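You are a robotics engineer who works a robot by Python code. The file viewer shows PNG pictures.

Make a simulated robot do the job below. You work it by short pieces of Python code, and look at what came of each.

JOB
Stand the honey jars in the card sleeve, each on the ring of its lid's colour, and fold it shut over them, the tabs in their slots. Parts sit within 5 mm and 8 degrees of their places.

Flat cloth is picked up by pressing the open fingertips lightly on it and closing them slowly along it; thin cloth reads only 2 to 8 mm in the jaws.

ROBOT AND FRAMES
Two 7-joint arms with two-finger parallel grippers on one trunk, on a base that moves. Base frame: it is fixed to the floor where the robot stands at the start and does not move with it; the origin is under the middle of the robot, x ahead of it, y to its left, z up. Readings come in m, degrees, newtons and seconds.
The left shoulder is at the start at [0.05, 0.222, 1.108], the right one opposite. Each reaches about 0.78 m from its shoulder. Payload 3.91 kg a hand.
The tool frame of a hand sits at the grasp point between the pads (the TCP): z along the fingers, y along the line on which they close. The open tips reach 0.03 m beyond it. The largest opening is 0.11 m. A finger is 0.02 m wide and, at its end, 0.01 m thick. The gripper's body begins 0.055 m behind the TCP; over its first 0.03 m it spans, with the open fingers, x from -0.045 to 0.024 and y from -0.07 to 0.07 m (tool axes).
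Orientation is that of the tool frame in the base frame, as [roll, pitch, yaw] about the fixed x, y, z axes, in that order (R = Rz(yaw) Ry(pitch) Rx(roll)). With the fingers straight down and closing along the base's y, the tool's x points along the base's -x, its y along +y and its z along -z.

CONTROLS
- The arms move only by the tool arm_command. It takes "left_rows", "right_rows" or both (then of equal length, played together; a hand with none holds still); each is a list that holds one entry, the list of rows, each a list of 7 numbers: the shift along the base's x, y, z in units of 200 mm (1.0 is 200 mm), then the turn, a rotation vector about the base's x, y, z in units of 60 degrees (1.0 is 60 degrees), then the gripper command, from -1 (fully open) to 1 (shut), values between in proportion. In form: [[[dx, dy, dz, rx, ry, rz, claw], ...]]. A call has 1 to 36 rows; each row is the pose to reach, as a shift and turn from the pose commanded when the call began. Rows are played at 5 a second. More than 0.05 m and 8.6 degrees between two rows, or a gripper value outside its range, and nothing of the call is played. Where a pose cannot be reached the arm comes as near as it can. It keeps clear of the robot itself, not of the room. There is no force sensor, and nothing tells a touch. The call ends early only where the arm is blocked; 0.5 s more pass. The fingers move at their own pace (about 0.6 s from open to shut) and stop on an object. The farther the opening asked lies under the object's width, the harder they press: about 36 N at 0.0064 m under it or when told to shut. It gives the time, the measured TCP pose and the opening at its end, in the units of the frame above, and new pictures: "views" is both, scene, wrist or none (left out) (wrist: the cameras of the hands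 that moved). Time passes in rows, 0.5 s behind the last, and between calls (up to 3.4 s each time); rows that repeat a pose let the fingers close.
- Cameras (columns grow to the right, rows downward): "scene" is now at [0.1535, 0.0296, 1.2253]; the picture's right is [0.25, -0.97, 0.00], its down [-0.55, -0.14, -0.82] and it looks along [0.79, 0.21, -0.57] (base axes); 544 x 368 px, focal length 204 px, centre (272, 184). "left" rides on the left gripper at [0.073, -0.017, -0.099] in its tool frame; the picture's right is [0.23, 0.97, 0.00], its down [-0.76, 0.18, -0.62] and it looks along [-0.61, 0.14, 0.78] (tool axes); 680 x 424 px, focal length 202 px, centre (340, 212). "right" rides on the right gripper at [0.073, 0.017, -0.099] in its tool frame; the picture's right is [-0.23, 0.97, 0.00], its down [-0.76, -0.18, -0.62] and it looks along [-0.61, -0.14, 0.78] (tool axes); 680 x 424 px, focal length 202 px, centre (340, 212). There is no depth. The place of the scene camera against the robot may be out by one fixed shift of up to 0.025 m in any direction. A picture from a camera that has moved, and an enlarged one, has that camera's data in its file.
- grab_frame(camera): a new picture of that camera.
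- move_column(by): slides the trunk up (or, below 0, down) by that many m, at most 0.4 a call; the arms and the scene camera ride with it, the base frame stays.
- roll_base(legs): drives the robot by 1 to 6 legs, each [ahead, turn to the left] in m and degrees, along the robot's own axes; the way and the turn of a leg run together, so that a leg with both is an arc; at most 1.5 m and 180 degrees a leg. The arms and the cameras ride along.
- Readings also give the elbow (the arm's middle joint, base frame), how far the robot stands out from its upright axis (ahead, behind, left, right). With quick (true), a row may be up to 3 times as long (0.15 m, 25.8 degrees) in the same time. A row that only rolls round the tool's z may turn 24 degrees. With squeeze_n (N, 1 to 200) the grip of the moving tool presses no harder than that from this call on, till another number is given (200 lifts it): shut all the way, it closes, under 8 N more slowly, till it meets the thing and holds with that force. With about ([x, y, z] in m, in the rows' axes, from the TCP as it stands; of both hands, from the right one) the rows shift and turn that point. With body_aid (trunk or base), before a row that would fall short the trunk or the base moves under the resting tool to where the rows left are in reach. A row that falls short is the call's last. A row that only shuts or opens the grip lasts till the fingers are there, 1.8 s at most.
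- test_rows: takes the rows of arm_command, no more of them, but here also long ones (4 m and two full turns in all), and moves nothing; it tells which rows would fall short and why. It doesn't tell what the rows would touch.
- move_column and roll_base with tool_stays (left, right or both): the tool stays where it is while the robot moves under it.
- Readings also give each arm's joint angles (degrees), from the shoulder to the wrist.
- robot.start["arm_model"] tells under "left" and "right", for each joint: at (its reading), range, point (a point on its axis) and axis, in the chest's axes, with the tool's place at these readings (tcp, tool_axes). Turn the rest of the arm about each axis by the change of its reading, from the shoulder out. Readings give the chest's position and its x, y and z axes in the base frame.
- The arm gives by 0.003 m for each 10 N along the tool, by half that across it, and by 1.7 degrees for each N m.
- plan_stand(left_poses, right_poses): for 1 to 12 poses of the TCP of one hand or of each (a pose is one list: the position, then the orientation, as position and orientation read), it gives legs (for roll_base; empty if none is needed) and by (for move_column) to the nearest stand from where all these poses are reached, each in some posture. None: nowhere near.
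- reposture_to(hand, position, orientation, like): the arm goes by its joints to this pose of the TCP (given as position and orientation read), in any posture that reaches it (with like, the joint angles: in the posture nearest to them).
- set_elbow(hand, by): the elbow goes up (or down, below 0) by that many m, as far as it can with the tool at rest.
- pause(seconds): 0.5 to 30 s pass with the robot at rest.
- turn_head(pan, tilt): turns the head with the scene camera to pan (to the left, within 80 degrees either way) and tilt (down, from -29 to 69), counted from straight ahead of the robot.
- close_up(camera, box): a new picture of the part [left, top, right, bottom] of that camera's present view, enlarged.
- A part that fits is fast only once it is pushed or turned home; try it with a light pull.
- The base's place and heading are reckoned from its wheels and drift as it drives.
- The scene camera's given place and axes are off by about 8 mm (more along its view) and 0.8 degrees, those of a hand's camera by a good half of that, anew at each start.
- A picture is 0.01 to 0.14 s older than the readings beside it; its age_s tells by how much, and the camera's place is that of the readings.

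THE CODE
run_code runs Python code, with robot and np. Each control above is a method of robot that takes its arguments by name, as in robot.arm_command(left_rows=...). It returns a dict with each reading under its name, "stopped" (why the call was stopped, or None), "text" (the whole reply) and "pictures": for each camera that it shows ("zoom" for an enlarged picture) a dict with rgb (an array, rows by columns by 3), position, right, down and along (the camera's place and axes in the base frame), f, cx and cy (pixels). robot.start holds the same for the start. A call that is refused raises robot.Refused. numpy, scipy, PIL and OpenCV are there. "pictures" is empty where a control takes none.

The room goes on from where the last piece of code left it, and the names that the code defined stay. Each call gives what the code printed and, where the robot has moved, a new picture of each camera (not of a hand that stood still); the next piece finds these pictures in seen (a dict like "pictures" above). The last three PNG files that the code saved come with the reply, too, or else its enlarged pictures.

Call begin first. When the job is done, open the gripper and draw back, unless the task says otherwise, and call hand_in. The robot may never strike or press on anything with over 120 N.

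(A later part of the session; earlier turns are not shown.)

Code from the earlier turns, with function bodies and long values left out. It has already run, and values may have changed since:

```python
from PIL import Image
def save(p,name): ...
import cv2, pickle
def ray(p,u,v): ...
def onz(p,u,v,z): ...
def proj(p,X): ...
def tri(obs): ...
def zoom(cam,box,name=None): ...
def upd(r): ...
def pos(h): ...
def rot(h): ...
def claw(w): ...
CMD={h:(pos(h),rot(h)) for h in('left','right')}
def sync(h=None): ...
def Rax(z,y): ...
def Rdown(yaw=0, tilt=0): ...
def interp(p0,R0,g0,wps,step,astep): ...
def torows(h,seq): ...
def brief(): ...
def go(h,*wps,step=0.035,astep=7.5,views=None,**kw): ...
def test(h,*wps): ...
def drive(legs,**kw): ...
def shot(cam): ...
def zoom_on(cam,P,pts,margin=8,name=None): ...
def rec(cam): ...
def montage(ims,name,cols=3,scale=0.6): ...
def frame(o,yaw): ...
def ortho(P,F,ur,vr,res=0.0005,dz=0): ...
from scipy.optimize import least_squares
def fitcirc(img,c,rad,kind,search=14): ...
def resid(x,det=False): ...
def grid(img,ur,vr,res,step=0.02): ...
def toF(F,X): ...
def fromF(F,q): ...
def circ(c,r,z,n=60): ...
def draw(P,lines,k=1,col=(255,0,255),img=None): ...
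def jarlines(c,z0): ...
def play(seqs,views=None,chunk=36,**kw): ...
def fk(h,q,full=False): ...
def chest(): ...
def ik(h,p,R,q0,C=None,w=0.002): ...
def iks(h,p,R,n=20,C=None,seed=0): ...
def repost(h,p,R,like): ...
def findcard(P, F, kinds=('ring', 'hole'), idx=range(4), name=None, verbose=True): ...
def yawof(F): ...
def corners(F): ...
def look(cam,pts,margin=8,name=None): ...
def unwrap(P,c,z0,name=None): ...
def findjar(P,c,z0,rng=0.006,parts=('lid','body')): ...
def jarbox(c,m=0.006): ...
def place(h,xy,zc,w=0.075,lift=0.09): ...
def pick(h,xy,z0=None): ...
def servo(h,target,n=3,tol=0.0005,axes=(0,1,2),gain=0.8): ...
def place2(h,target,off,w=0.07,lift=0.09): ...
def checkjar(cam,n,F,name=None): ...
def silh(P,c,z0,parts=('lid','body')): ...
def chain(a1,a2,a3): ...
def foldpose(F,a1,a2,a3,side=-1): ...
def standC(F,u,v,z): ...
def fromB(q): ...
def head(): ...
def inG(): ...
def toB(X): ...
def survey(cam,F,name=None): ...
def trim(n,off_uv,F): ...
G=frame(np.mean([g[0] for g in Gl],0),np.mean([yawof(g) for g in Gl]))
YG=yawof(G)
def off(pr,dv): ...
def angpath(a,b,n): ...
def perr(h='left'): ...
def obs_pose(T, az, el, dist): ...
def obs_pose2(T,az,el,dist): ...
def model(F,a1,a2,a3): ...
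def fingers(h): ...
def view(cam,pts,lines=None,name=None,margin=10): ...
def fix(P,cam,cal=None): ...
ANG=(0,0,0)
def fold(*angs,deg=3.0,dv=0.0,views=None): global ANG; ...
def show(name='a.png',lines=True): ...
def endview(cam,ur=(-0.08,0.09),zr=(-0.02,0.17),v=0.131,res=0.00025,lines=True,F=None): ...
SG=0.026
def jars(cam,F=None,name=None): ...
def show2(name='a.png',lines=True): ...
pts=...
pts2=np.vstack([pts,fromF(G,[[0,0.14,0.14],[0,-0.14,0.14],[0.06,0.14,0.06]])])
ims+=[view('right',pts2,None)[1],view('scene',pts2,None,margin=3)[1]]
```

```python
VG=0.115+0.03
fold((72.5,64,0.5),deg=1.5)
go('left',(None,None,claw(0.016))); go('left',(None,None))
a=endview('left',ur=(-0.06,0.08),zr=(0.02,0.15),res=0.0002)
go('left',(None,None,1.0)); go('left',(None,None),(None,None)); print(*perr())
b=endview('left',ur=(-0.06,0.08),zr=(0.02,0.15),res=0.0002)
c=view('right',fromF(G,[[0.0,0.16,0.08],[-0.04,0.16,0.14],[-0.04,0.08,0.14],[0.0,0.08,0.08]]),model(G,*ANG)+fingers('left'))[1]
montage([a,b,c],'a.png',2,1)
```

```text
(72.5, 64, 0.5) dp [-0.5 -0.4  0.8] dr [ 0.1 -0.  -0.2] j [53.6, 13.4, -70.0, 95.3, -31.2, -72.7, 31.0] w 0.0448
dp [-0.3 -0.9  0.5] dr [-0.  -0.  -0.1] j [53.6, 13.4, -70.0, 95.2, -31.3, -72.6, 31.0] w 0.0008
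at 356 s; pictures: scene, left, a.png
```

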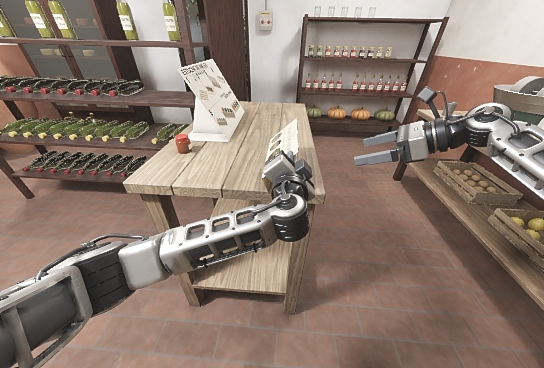

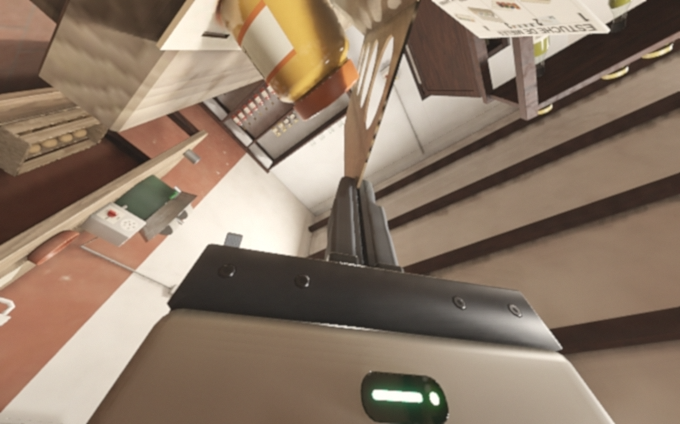

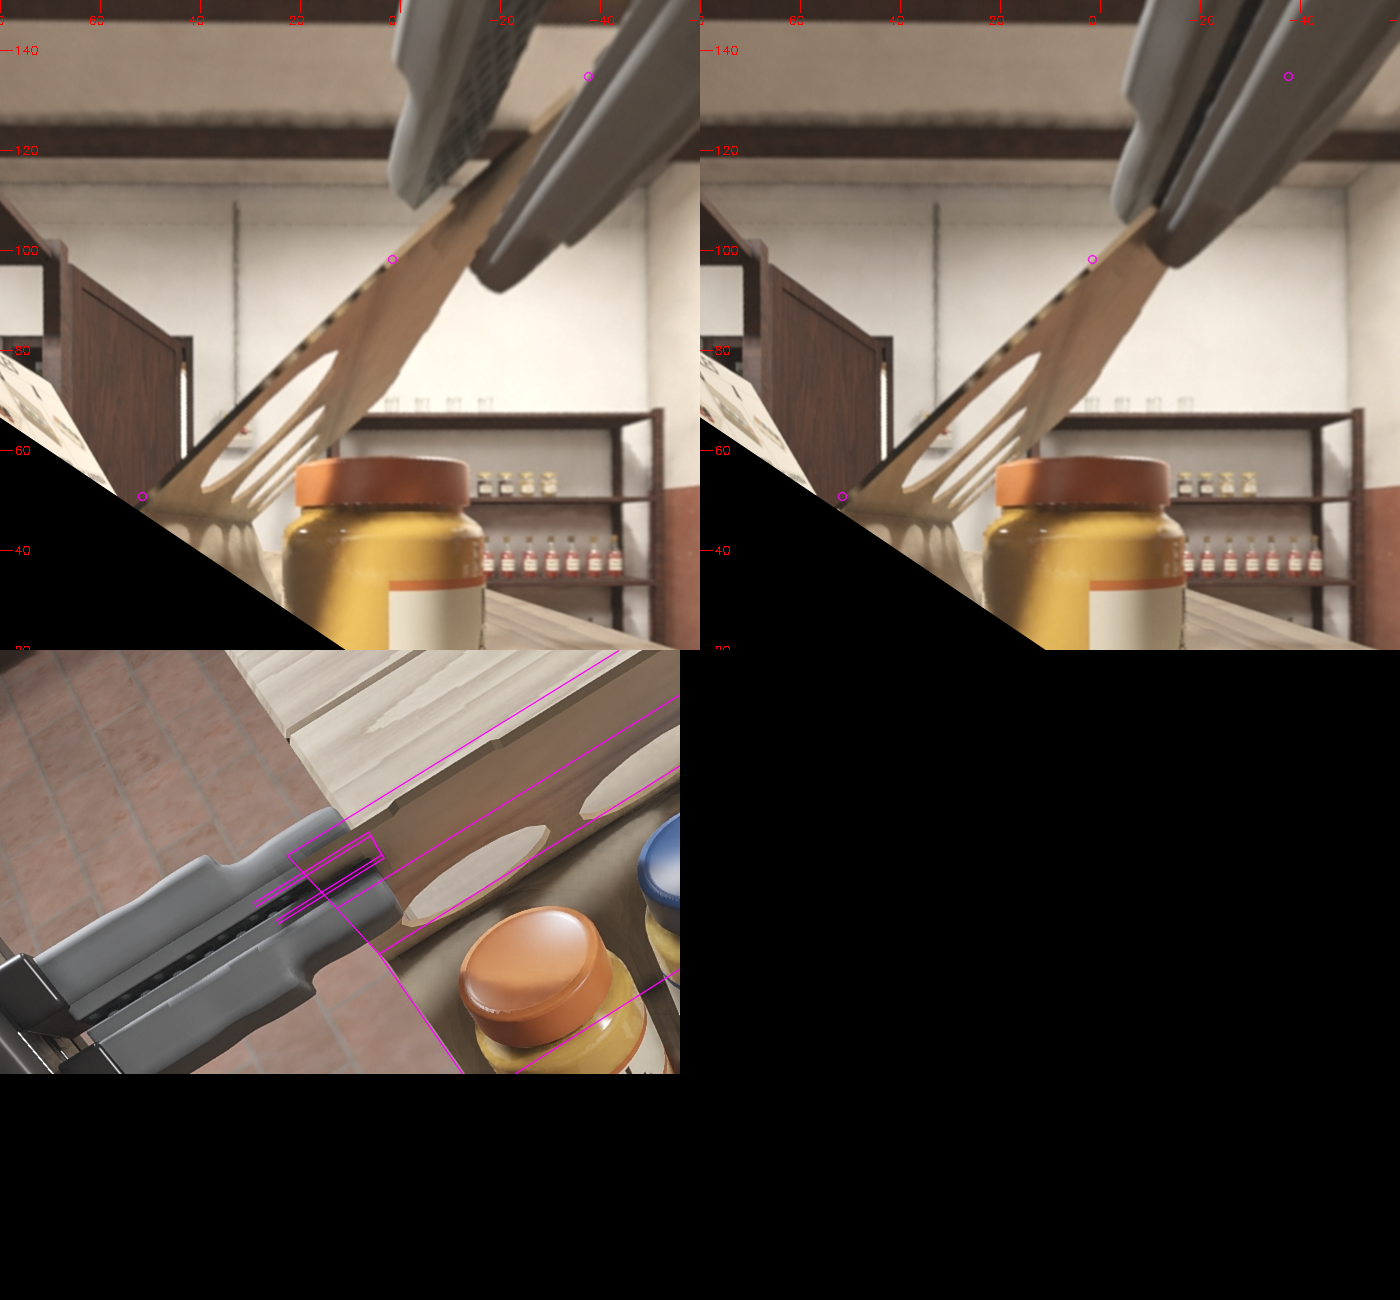

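```python
VG-=0.0005
g_old=chain(*ANG)[2]+SG*chain(*ANG)[3]
L1=0.0538
s_=least_squares(lambda q:(chain(q[0],64,137-64-q[0])[2]+q[1]*chain(q[0],64,137-64-q[0])[3]-g_old)*1000,[72.5,0.027]); print(s_.x)
SG=s_.x[1]; ANG=(s_.x[0],64,137-64-s_.x[0])
fold((50,72,0),(30,95,0),deg=2.5)
a=endview('left',ur=(-0.04,0.10),zr=(0.0,0.13),res=0.0002)
fold((28,108,0),deg=1.5,views='both')
b=endview('left',ur=(-0.04,0.10),zr=(0.0,0.13),res=0.0002)
pts3=np.vstack([pts2,fromF(G,[[0.1,0.14,0.0]])])
montage([a,b,view('right',pts3,None)[1],view('scene',pts3,None,margin=3)[1]],'a.png',2,1)
```

```text
[71.8245  0.0271]
(30, 95, 0) dp [0.2 0.8 0.7] dr [-0.2  0.1  0.1] j [48.8, 20.1, -65.7, 99.9, -32.5, -68.3, 42.2] w 0.0008
(28, 108, 0) dp [ 0.1 -0.3  0.6] dr [-0.   0.  -0.2] j [50.6, 18.8, -70.2, 97.0, -33.5, -69.6, 35.4] w 0.0008
at 363 s; pictures: scene, left, a.png
```

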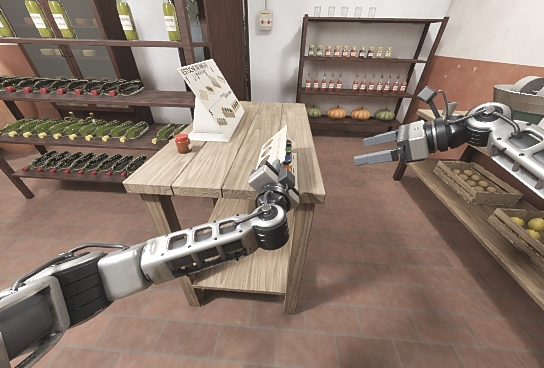

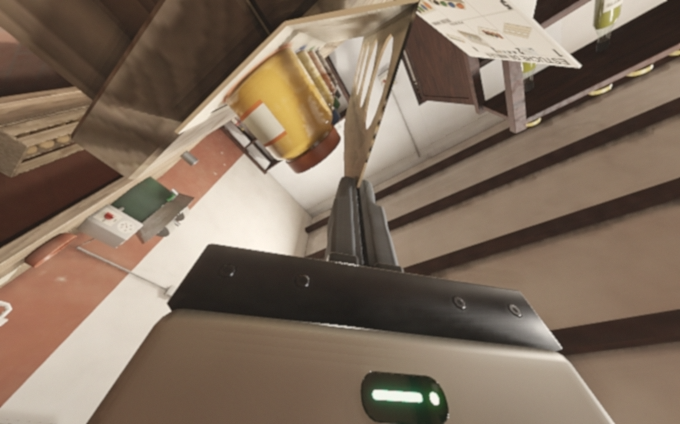

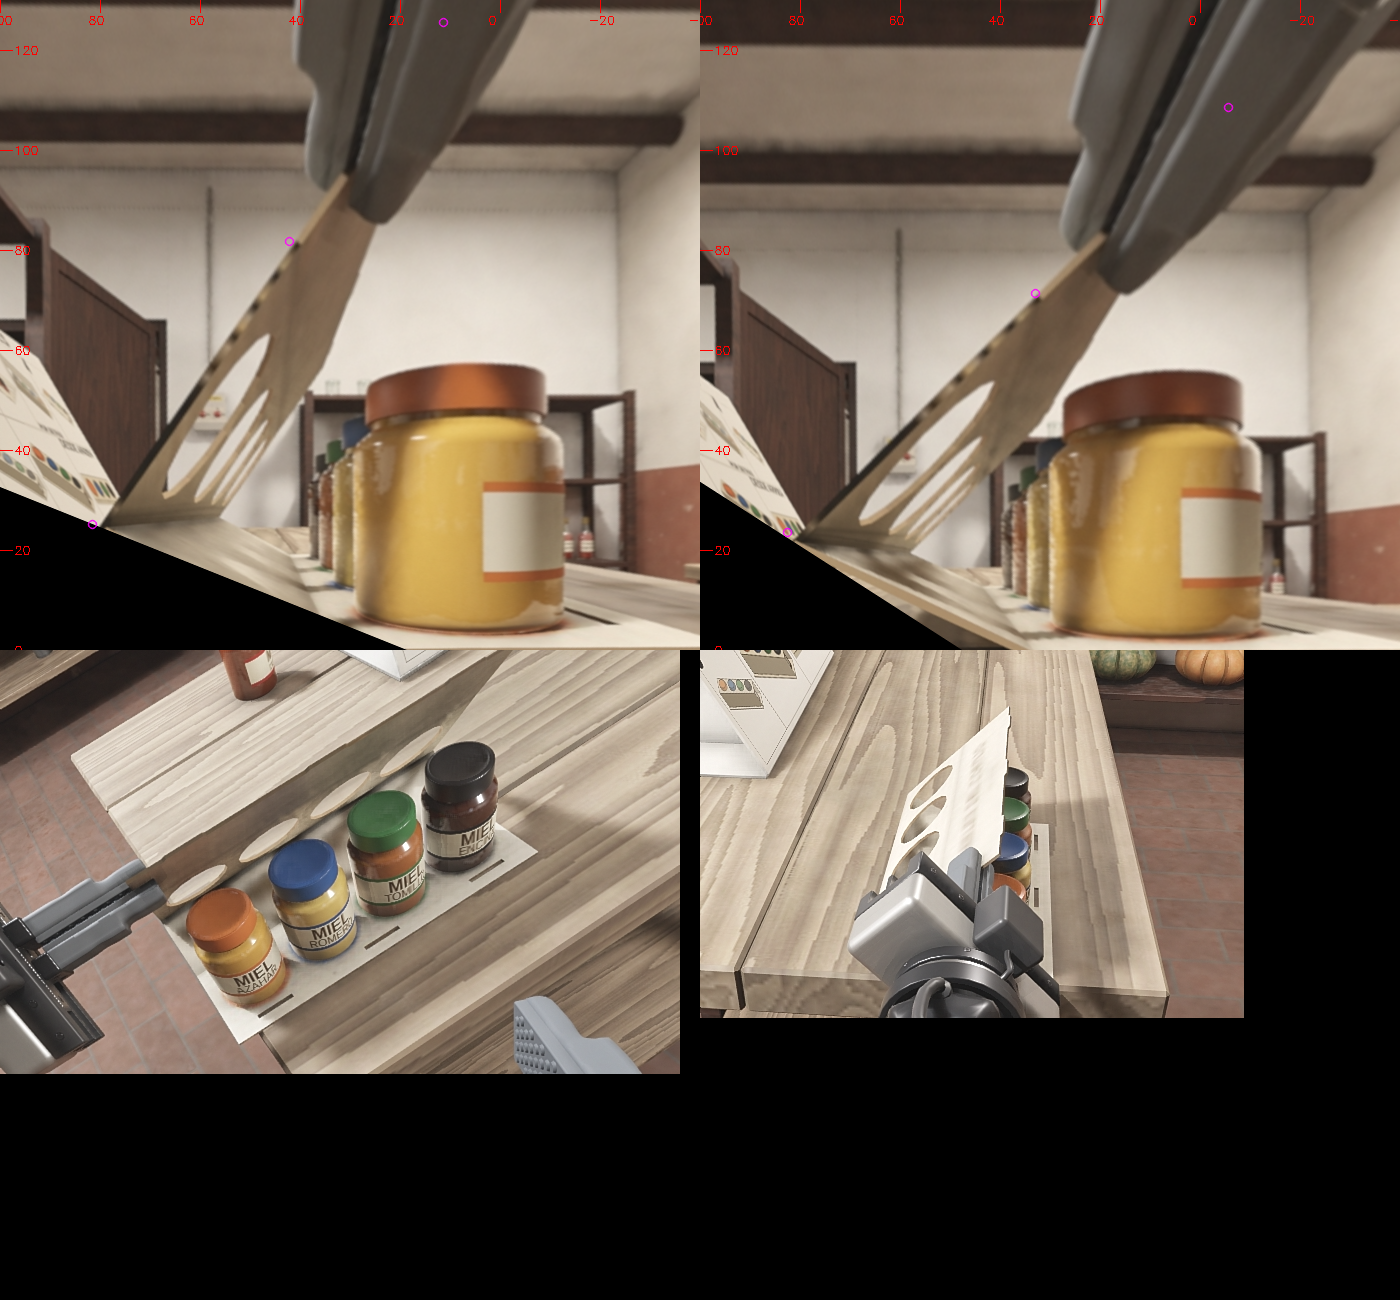

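```python
fold((24,116,0),deg=1.5); upd(robot.pause(seconds=1.0))
a=endview('left',ur=(-0.04,0.10),zr=(0.0,0.13),res=0.0002)
fold((32,100,0),(55,82,0),(80,66,0),(96,58,0),deg=2.5)
b=endview('left',ur=(-0.07,0.05),zr=(0.0,0.12),res=0.0002)
montage([a,b],'b.png',2,1)
fold((91,66,0),(91,74,0),(91,81,0),deg=1.5,views='both'); show2(lines=False)
```

```text
(24, 116, 0) dp [-1.   1.3  0. ] dr [-0.1  0.  -0.1] j [50.7, 18.4, -71.6, 95.7, -34.3, -69.7, 33.1] w 0.0008
(96, 58, 0) dp [ 0.6 -0.8 -0.1] dr [ 0.2 -0.1  0.5] j [56.2, 7.0, -76.2, 86.8, -32.4, -75.0, 19.8] w 0.0008
(91, 81, 0) dp [0.2 0.3 4. ] dr [-0.6 -0.1  0.3] j [58.2, 6.6, -82.8, 83.1, -32.4, -75.7, 9.0] w 0.0008
at 376 s; pictures: scene, left, b.png, a.png
```

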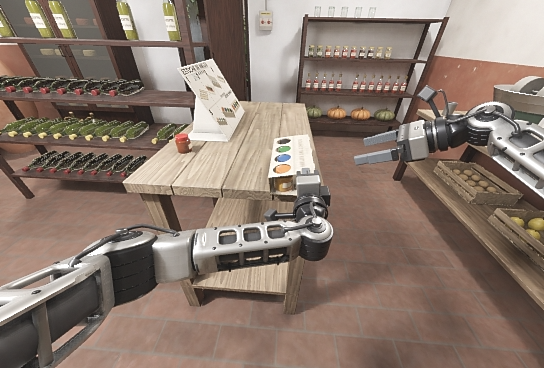

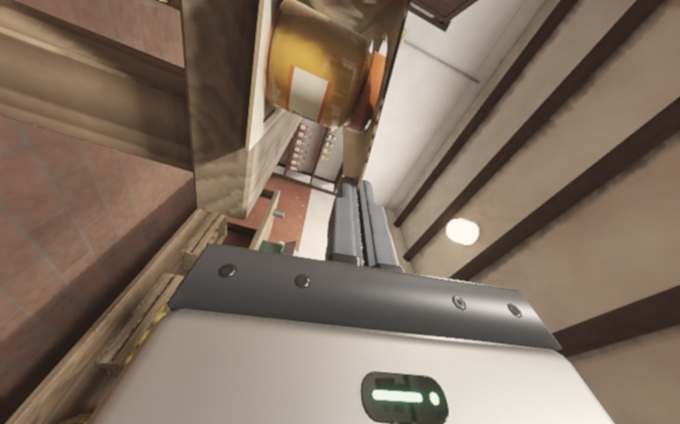

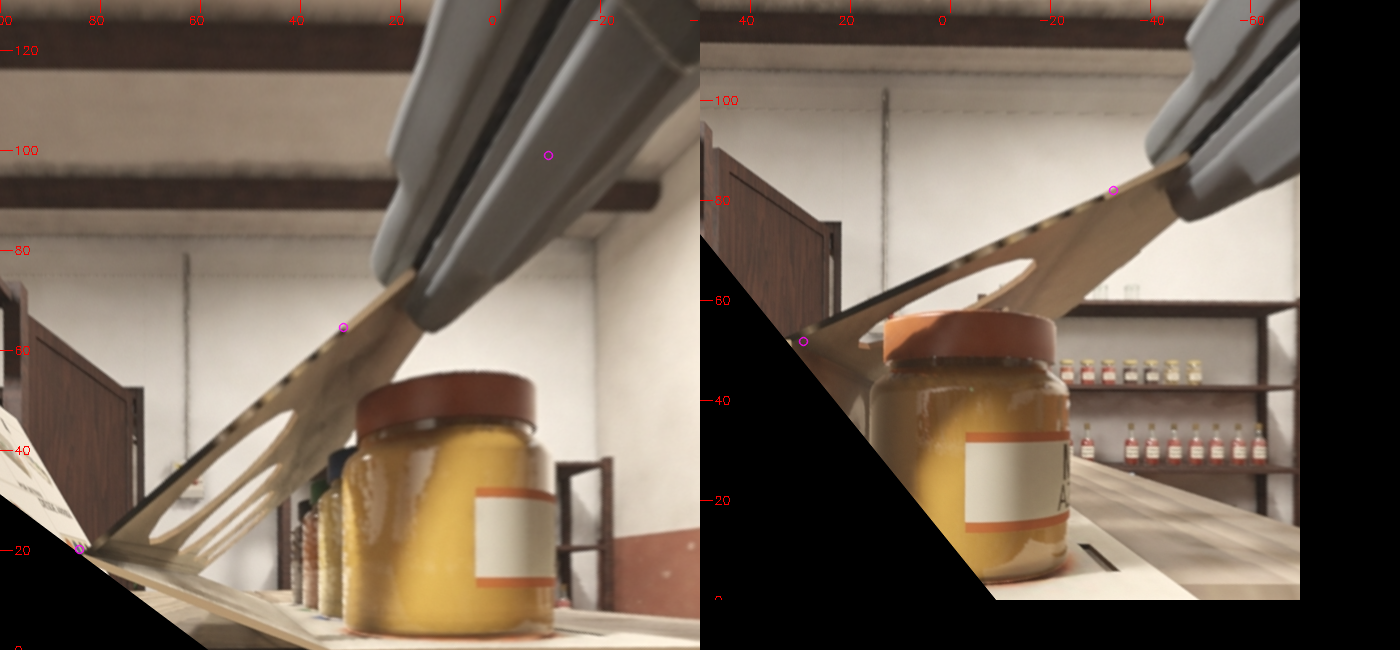

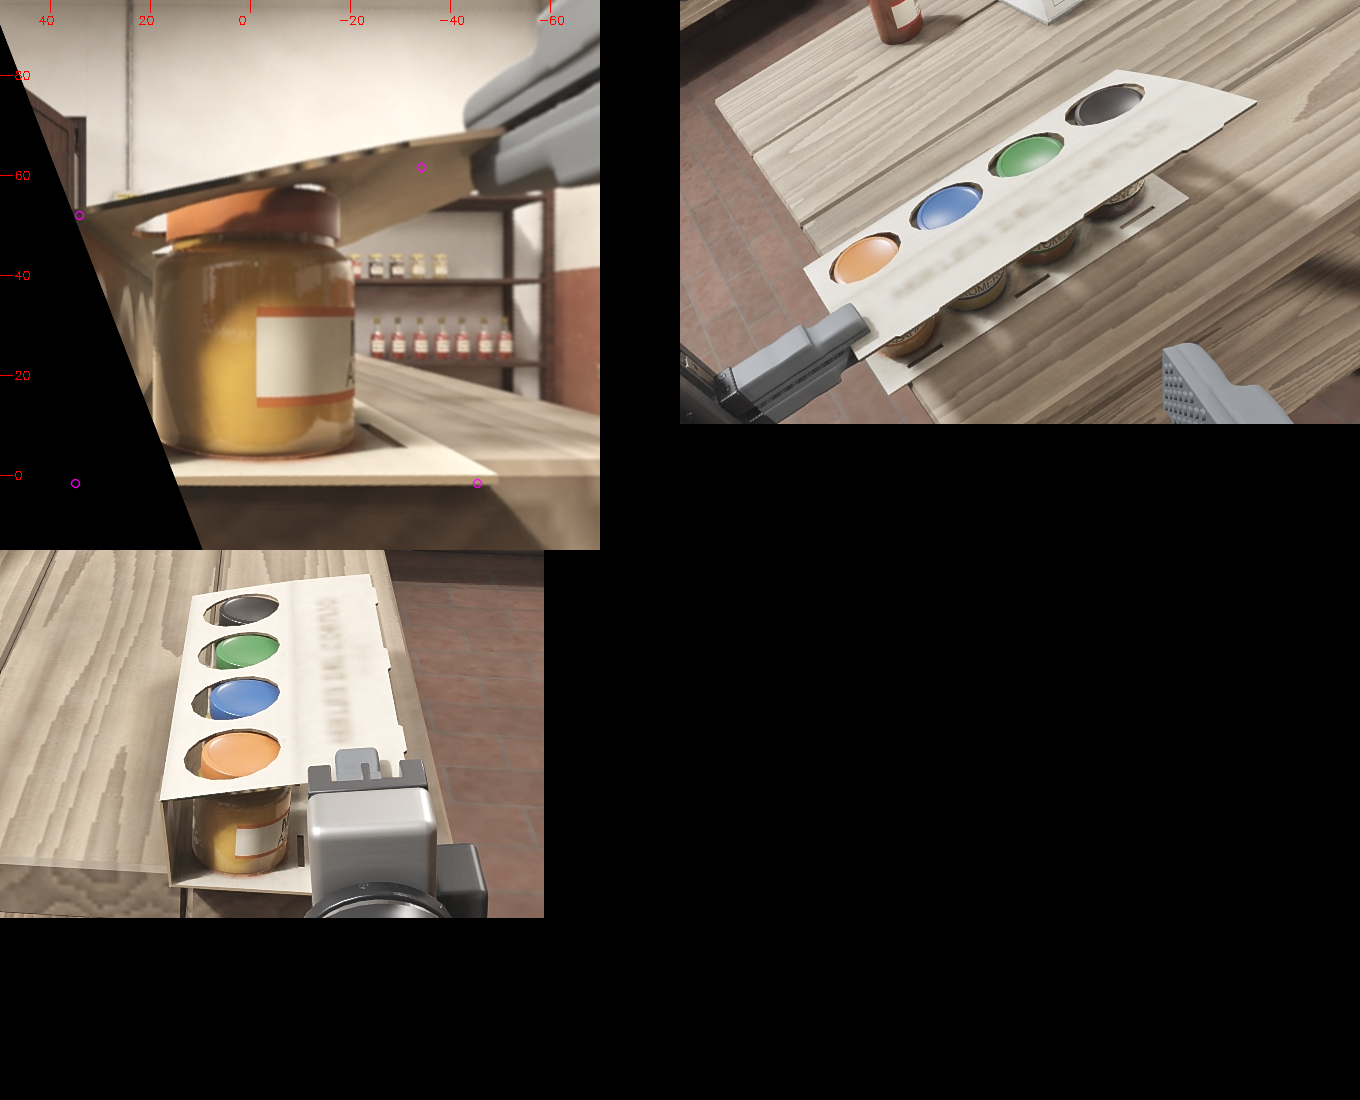

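```python
fold((91,72,0),(88,62,0),(80,50,0),deg=2.0,views='both')
def baseplan(cam,F,name=None,ur=(-0.07,0.03),vr=(-0.15,0.15),res=0.00025):
    P=look(cam,fromF(F,[[u,v,0] for u in ur for v in vr]),3)
    im=grid(ortho(P,F,ur,vr,res),ur,vr,res,0.01)
    for v in(-0.0935,0,0.0935):
        a=(int((vr[1]-v-0.015)/res),int((ur[1]+0.0343-0.00175)/res));b=(int((vr[1]-v+0.015)/res),int((ur[1]+0.0343+0.00175)/res)); cv2.rectangle(im,a,b,(255,0,255),1)
    cv2.rectangle(im,(int((vr[1]-0.131)/res),-5),(int((vr[1]+0.131)/res),int((ur[1]+0.0457)/res)),(255,0,255),1)
    if name: Image.fromarray(im).save(name)
    return im
baseplan('right',G,'a.png'); jars('right',name='b.png')
```

```text
(80, 50, 0) dp [-1.4 -0.2 -0. ] dr [-0.1  0.1  0. ] j [53.2, 12.7, -67.8, 95.8, -31.1, -72.5, 35.6] w 0.0008
right {'orange': array([-7.1,  1.6]), 'blue': array([-7.9,  2.4]), 'green': array([-7.9,  4.4]), 'black': array([-7.9,  5.8])}
at 381 s; pictures: scene, left, a.png, b.png
```

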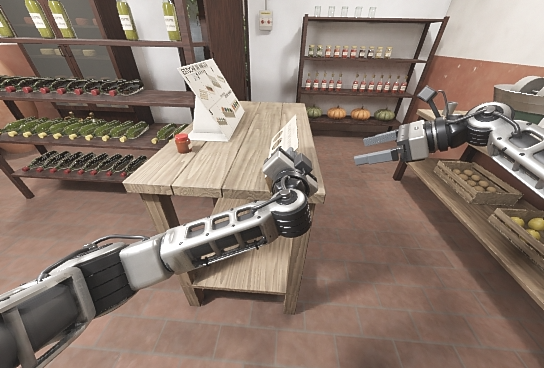

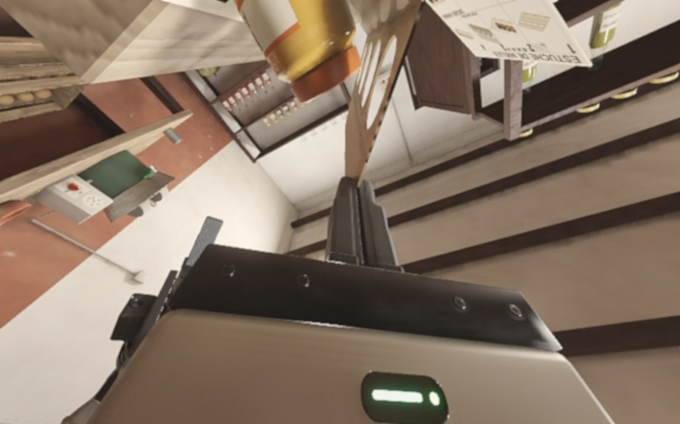

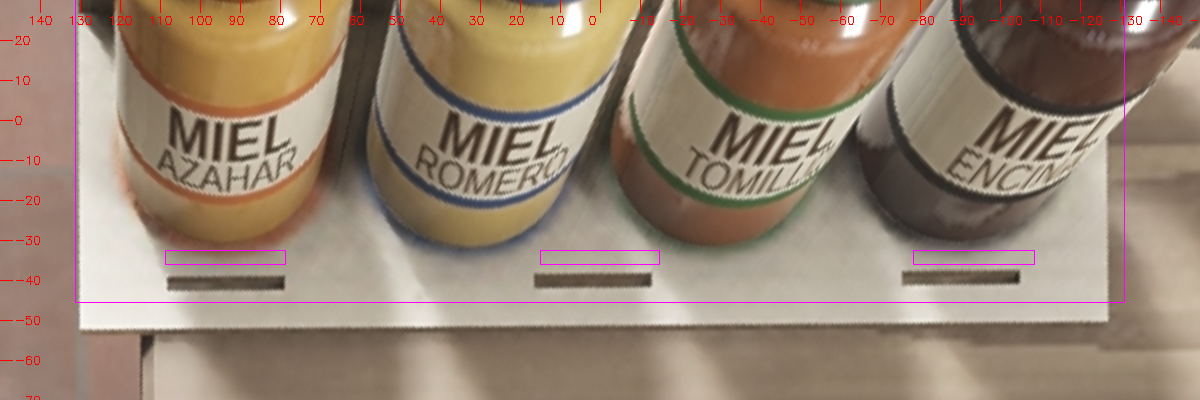

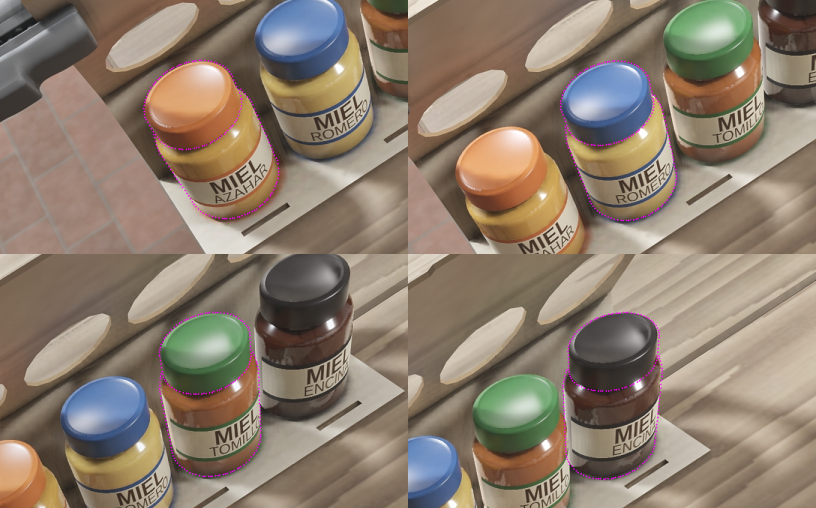

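```python
def reframe(du,dyaw=0.0):
    # shift the card frame, keeping the hand where it is
    global G,YG,ANG
    hp=CMD['left'][0]; th=sum(ANG)
    piv=fromF(G,[du,0.131,0]); Fn=frame([0,0,0],YG+dyaw); G=frame(piv-0.131*Fn[2],YG+dyaw); YG=yawof(G)
    t=toF(G,hp)[[0,2]]
    s_=least_squares(lambda q:(chain(q[0],q[1],th-q[0]-q[1])[2]+SG*chain(q[0],q[1],th-q[0]-q[1])[3]-t)*1000,ANG[:2])
    ANG=(s_.x[0],s_.x[1],th-s_.x.sum()); print('angles now',np.round(ANG,1))
reframe(-0.0055,0.2)
fold((84,62,0),(87,73,0),deg=1.5,views='both'); show2(lines=True)
```

```text
angles now [75.2 53.5  1.3]
(87, 73, 0) dp [-1.4 -1.3 -0.5] dr [0.1 0.  0. ] j [57.2, 6.9, -79.0, 85.4, -32.1, -75.2, 16.8] w 0.0008
at 386 s; pictures: scene, left, a.png
```

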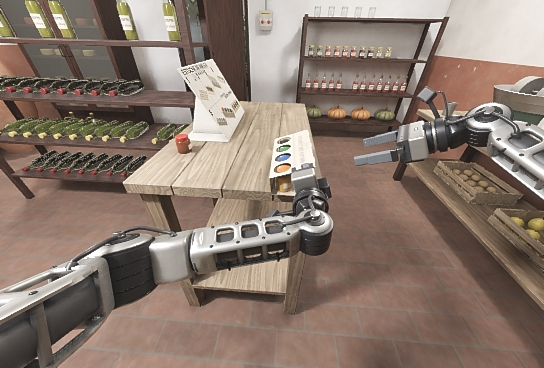

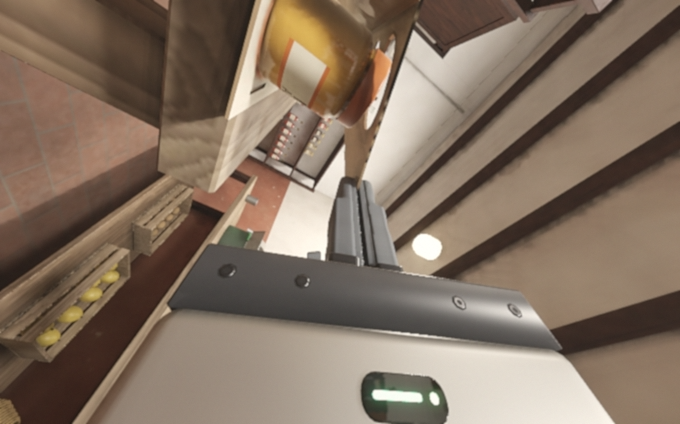

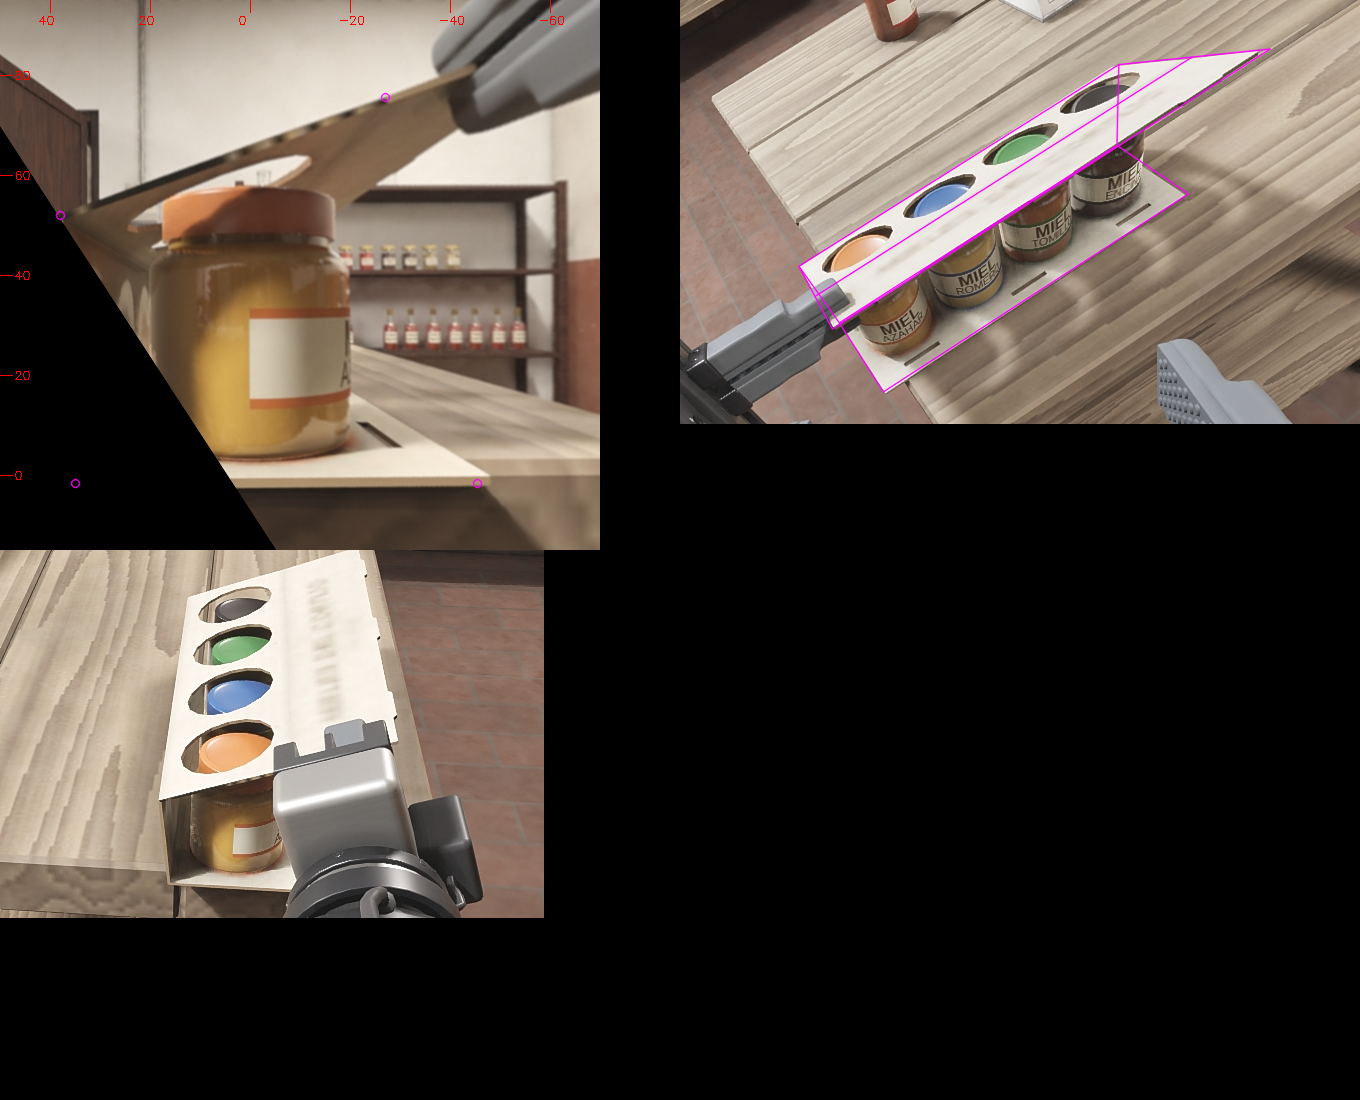

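```python
reframe(-0.0014)
fold((90.5,73,0),deg=1.0); 
a=endview('left',ur=(-0.07,0.05),zr=(-0.015,0.095),res=0.0002)
Image.fromarray(a).save('b.png')
fold((91,78,0),deg=1.0,views='both'); show2(lines=False)
```

```text
angles now [85.5 74.4  0.1]
(90.5, 73, 0) dp [-0.4  0.1  0.2] dr [ 0.3  0.1 -0. ] j [57.4, 5.9, -80.1, 83.9, -32.1, -75.3, 14.6] w 0.0008
(91, 78, 0) dp [-0.   0.9  2.3] dr [0.2 0.1 0. ] j [57.7, 5.4, -81.8, 82.3, -32.3, -75.4, 11.1] w 0.0008
at 389 s; pictures: scene, left, b.png, a.png
```

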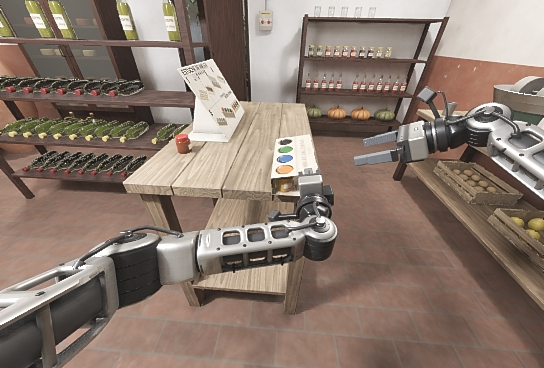

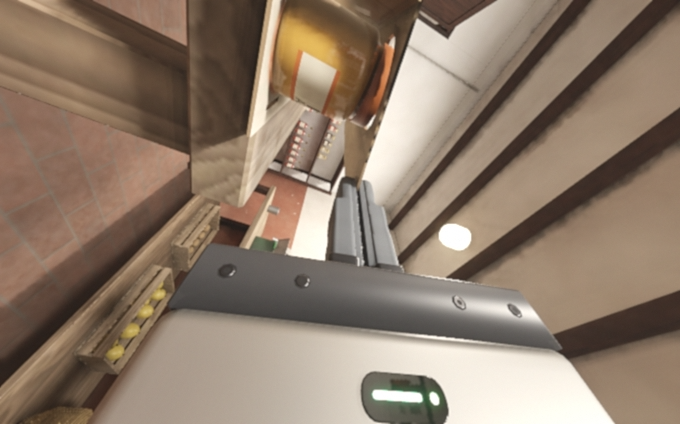

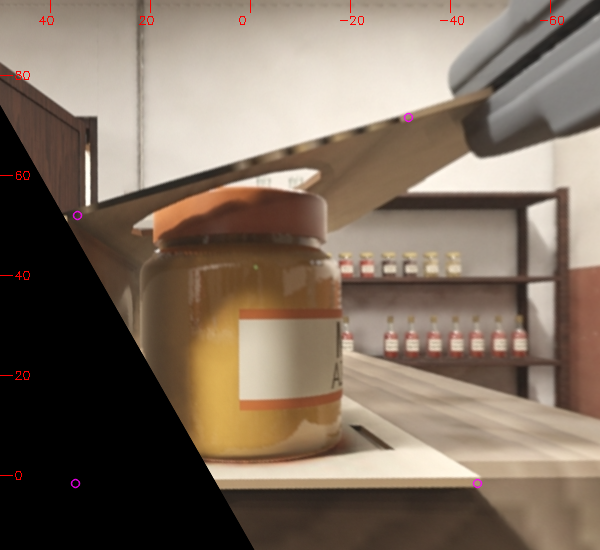

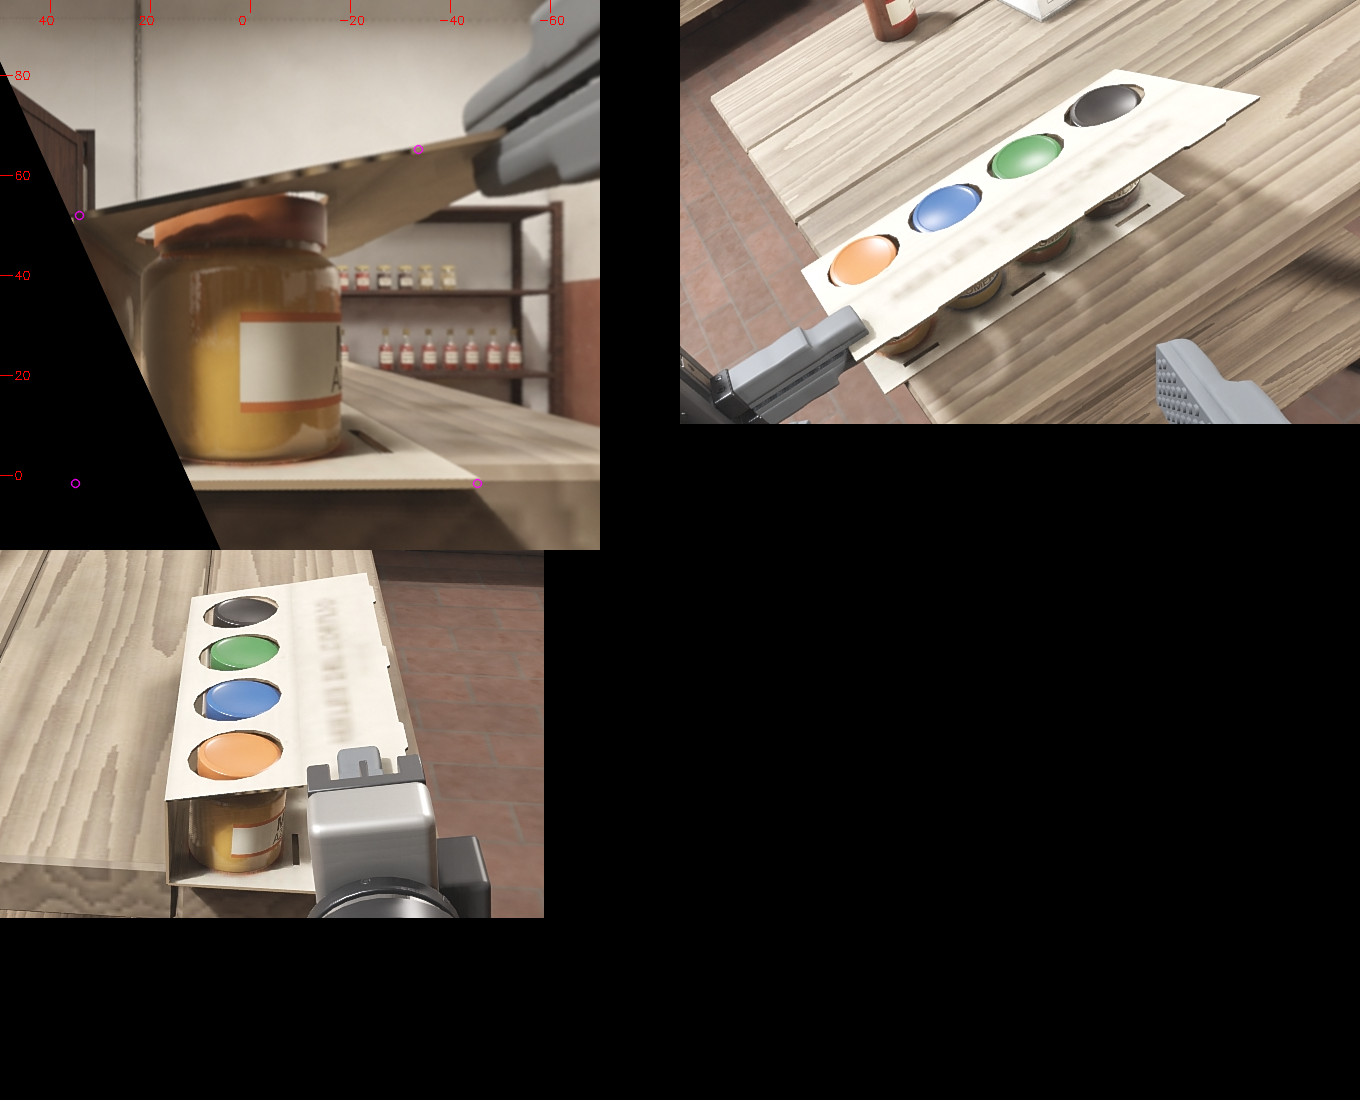

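```python
print(*perr())
fold((92,77.5,0),(92,81,0),deg=0.8); upd(robot.pause(seconds=0.5)); print(*perr())
if toF(G,pos('left'))[2]-toF(G,CMD['left'][0])[2]<0.0022:
    fold((91.5,85.5,0),deg=0.8,views='both'); upd(robot.pause(seconds=0.5)); print(*perr())
show2(lines=False)
```

```text
dp [-0.   0.9  2.3] dr [0.2 0.1 0. ] j [57.7, 5.4, -81.8, 82.3, -32.3, -75.4, 11.1] w 0.0008
(92, 81, 0) dp [-1.8  0.3 -0.5] dr [0.2 0.  0. ] j [57.9, 4.7, -83.1, 80.9, -32.5, -75.4, 8.6] w 0.0008
dp [-1.4  0.4 -0.5] dr [0.2 0.  0. ] j [57.9, 4.7, -83.1, 80.9, -32.5, -75.4, 8.6] w 0.0008
(91.5, 85.5, 0) dp [-1.1  0.1  0.3] dr [ 0.1 -0.1 -0.1] j [58.0, 4.6, -84.5, 80.0, -32.6, -75.4, 6.0] w 0.0008
dp [-0.9  0.1  0.5] dr [ 0.1 -0.  -0.3] j [58.0, 4.7, -84.4, 80.1, -32.5, -75.4, 6.0] w 0.0008
at 393 s; pictures: scene, left, a.png
```

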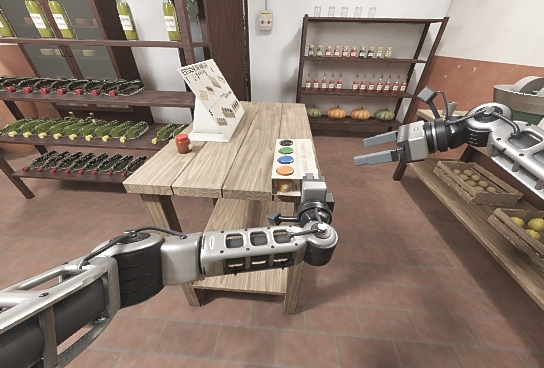

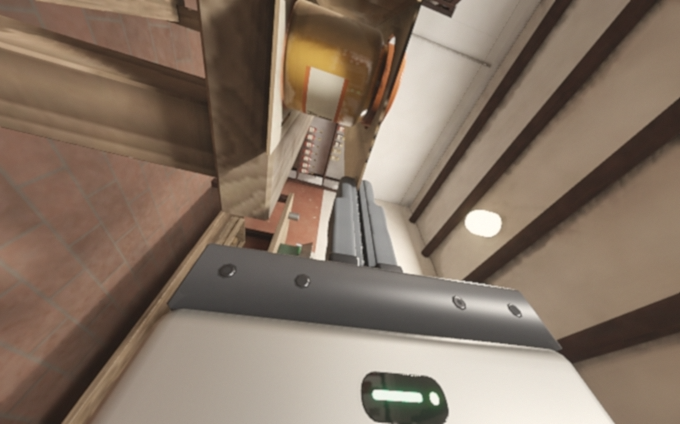

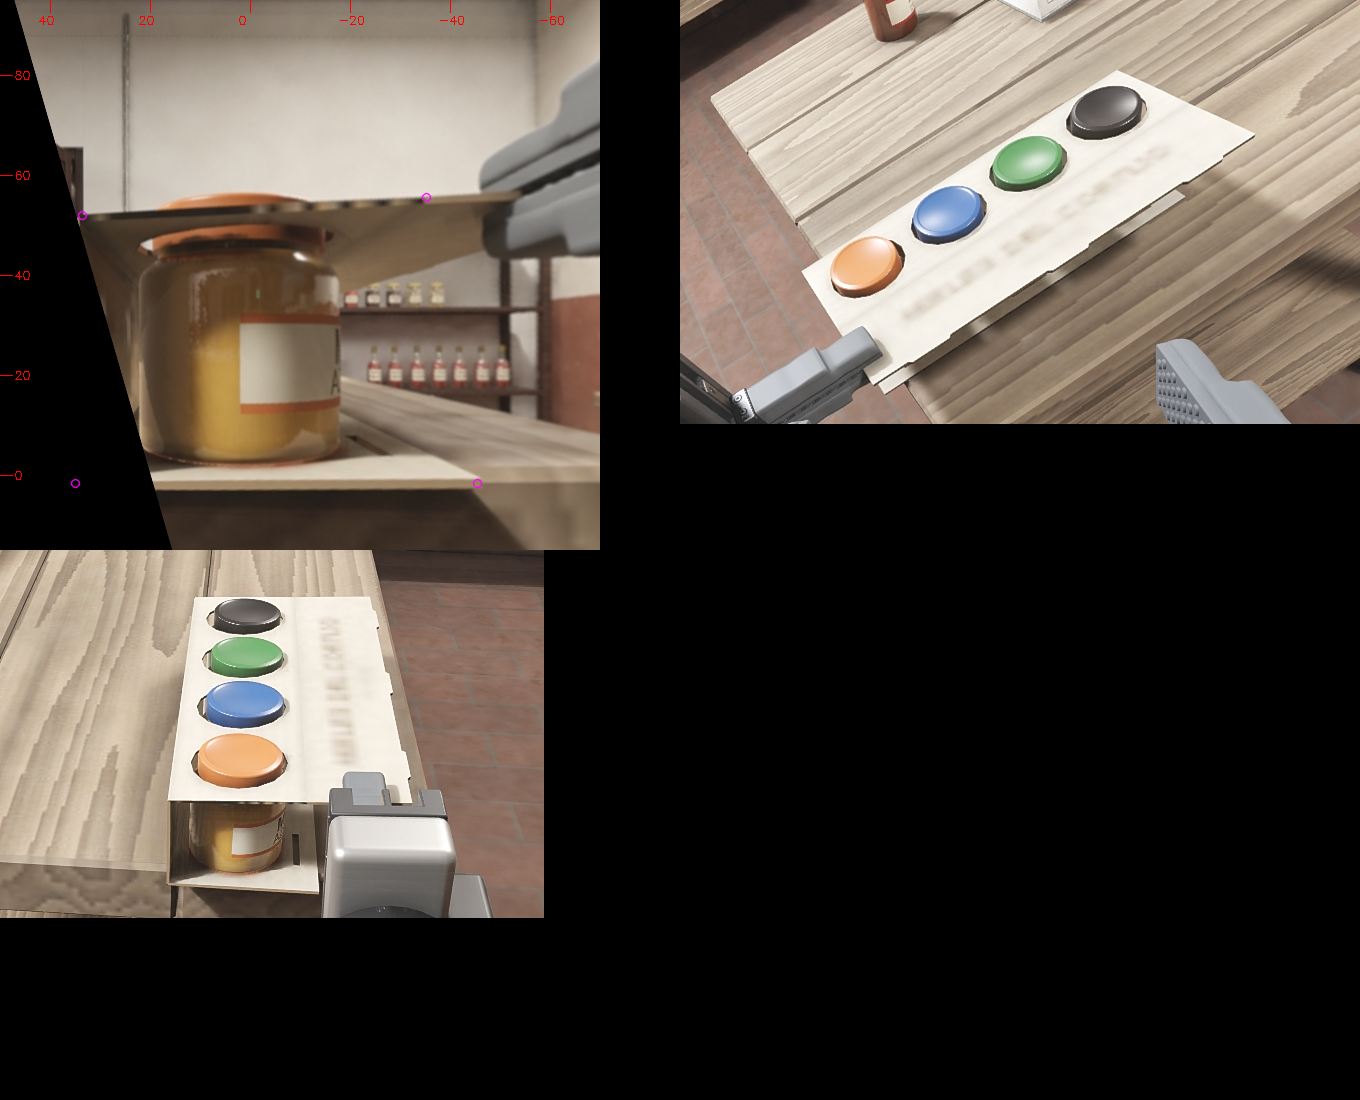

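```python
po3,Ro3=obs_pose2(fromF(G,[-0.035,0.03,0.035]),-22,5,0.21); print(toF(G,po3))
go('right',(po3,Ro3),step=0.02)
fold((91,84,0),(91,84,35),(91,84,70),deg=2.5,views='both')
def show3(name='a.png'):
    pts=fromF(G,[[0.04,0.14,0.0],[0.04,-0.14,0.07],[-0.06,0.14,0.07],[-0.06,-0.14,0.07],[-0.05,0.14,0],[-0.05,-0.14,0],[0.04,0.14,0.07]])
    a=view('right',pts)[1]
    b=view('right',fromF(G,[[-0.05,0.135,-0.003],[-0.03,0.135,0.02],[-0.05,0.07,-0.003],[-0.03,0.07,0.02]]),margin=2)[1]
    c=endview('left',ur=(-0.075,0.05),zr=(-0.015,0.075),res=0.0002)
    d=view('right',fromF(G,[[-0.05,-0.135,-0.003],[-0.03,-0.135,0.02],[-0.05,-0.06,-0.003],[-0.03,-0.06,0.02]]),margin=2)[1]
    montage([a,c,b,d],name,2,1)
show3()
```

```text
[-0.229   0.1084  0.0533]
(91, 84, 70) dp [-0.8  0.8 -0.4] dr [ 0.2 -0.1 -0.2] j [70.0, 6.0, -104.2, 80.2, -20.7, -80.8, -46.2] w 0.0008
at 401 s; pictures: scene, right, left, a.png
```

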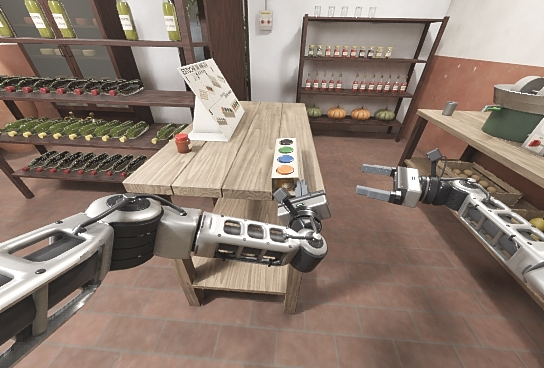

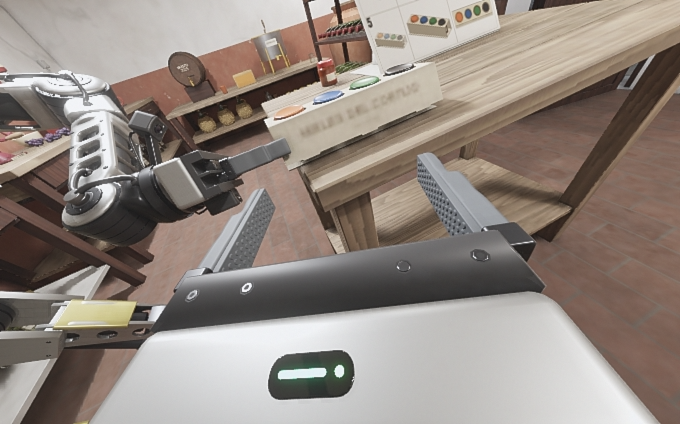

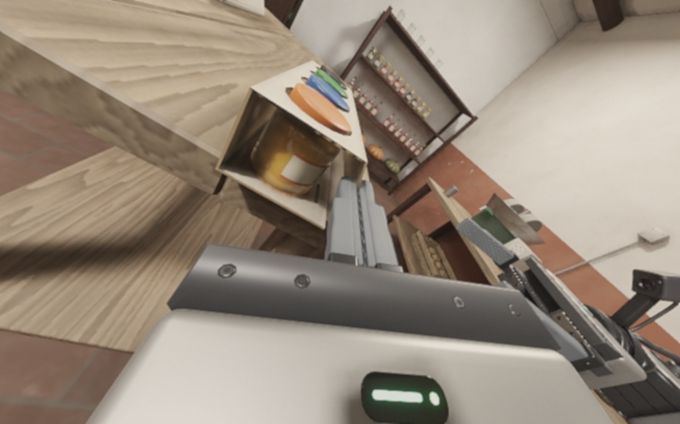

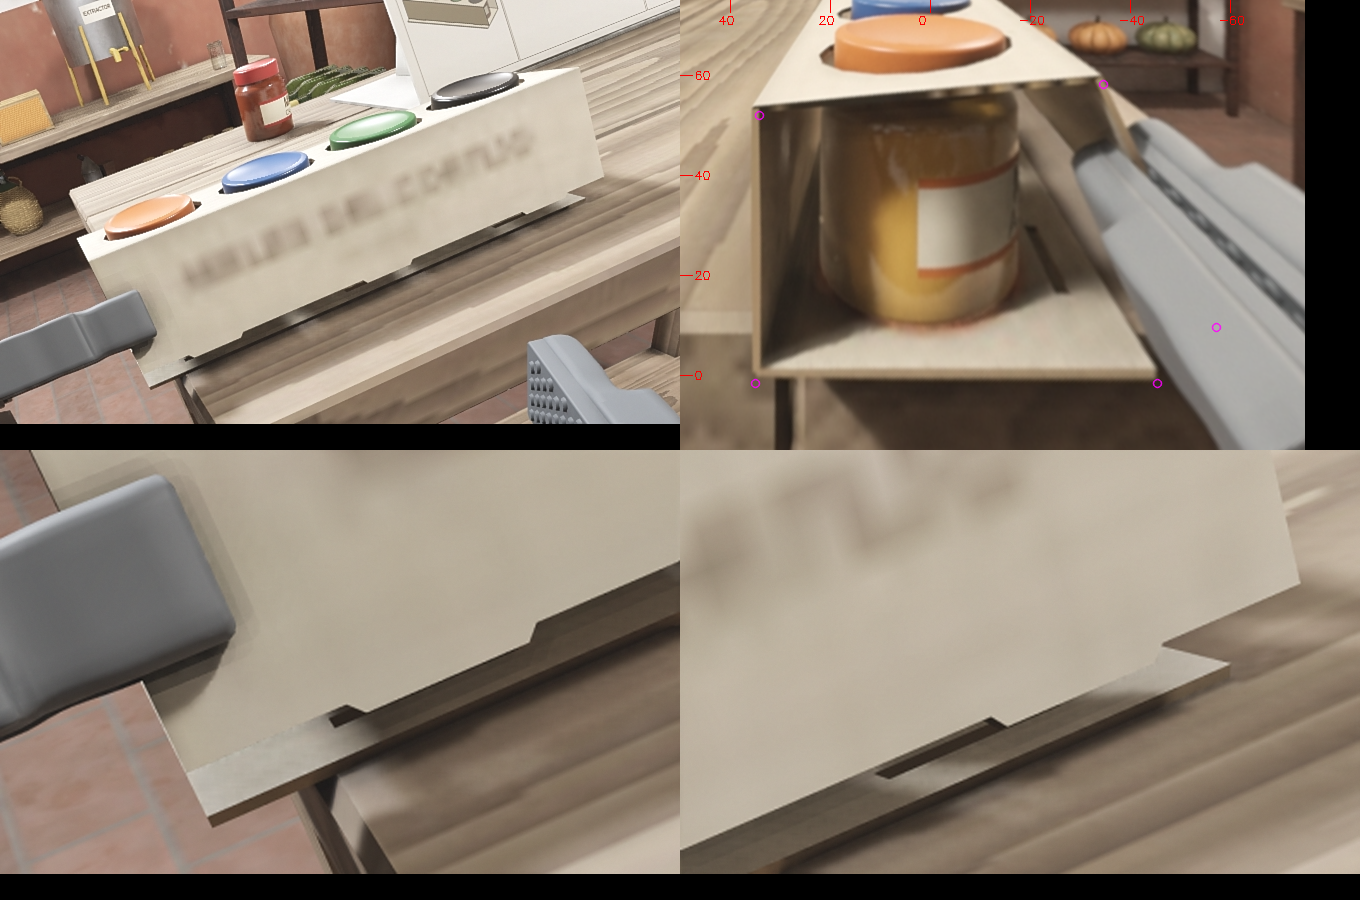

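```python
fold((91,84,82),(91,84,90),deg=1.5,views='both'); upd(robot.pause(seconds=0.5)); print(*perr()); show3()
```

```text
(91, 84, 90) dp [-1.   0.5 -0.7] dr [-0.1  0.1 -0.1] j [73.3, 6.4, -109.3, 81.2, -17.9, -82.0, -62.0] w 0.0008
dp [-0.9  0.5 -0.6] dr [-0.1 -0.1 -0.2] j [73.3, 6.4, -109.3, 81.2, -17.8, -82.1, -62.1] w 0.0008
at 405 s; pictures: scene, left, a.png
```

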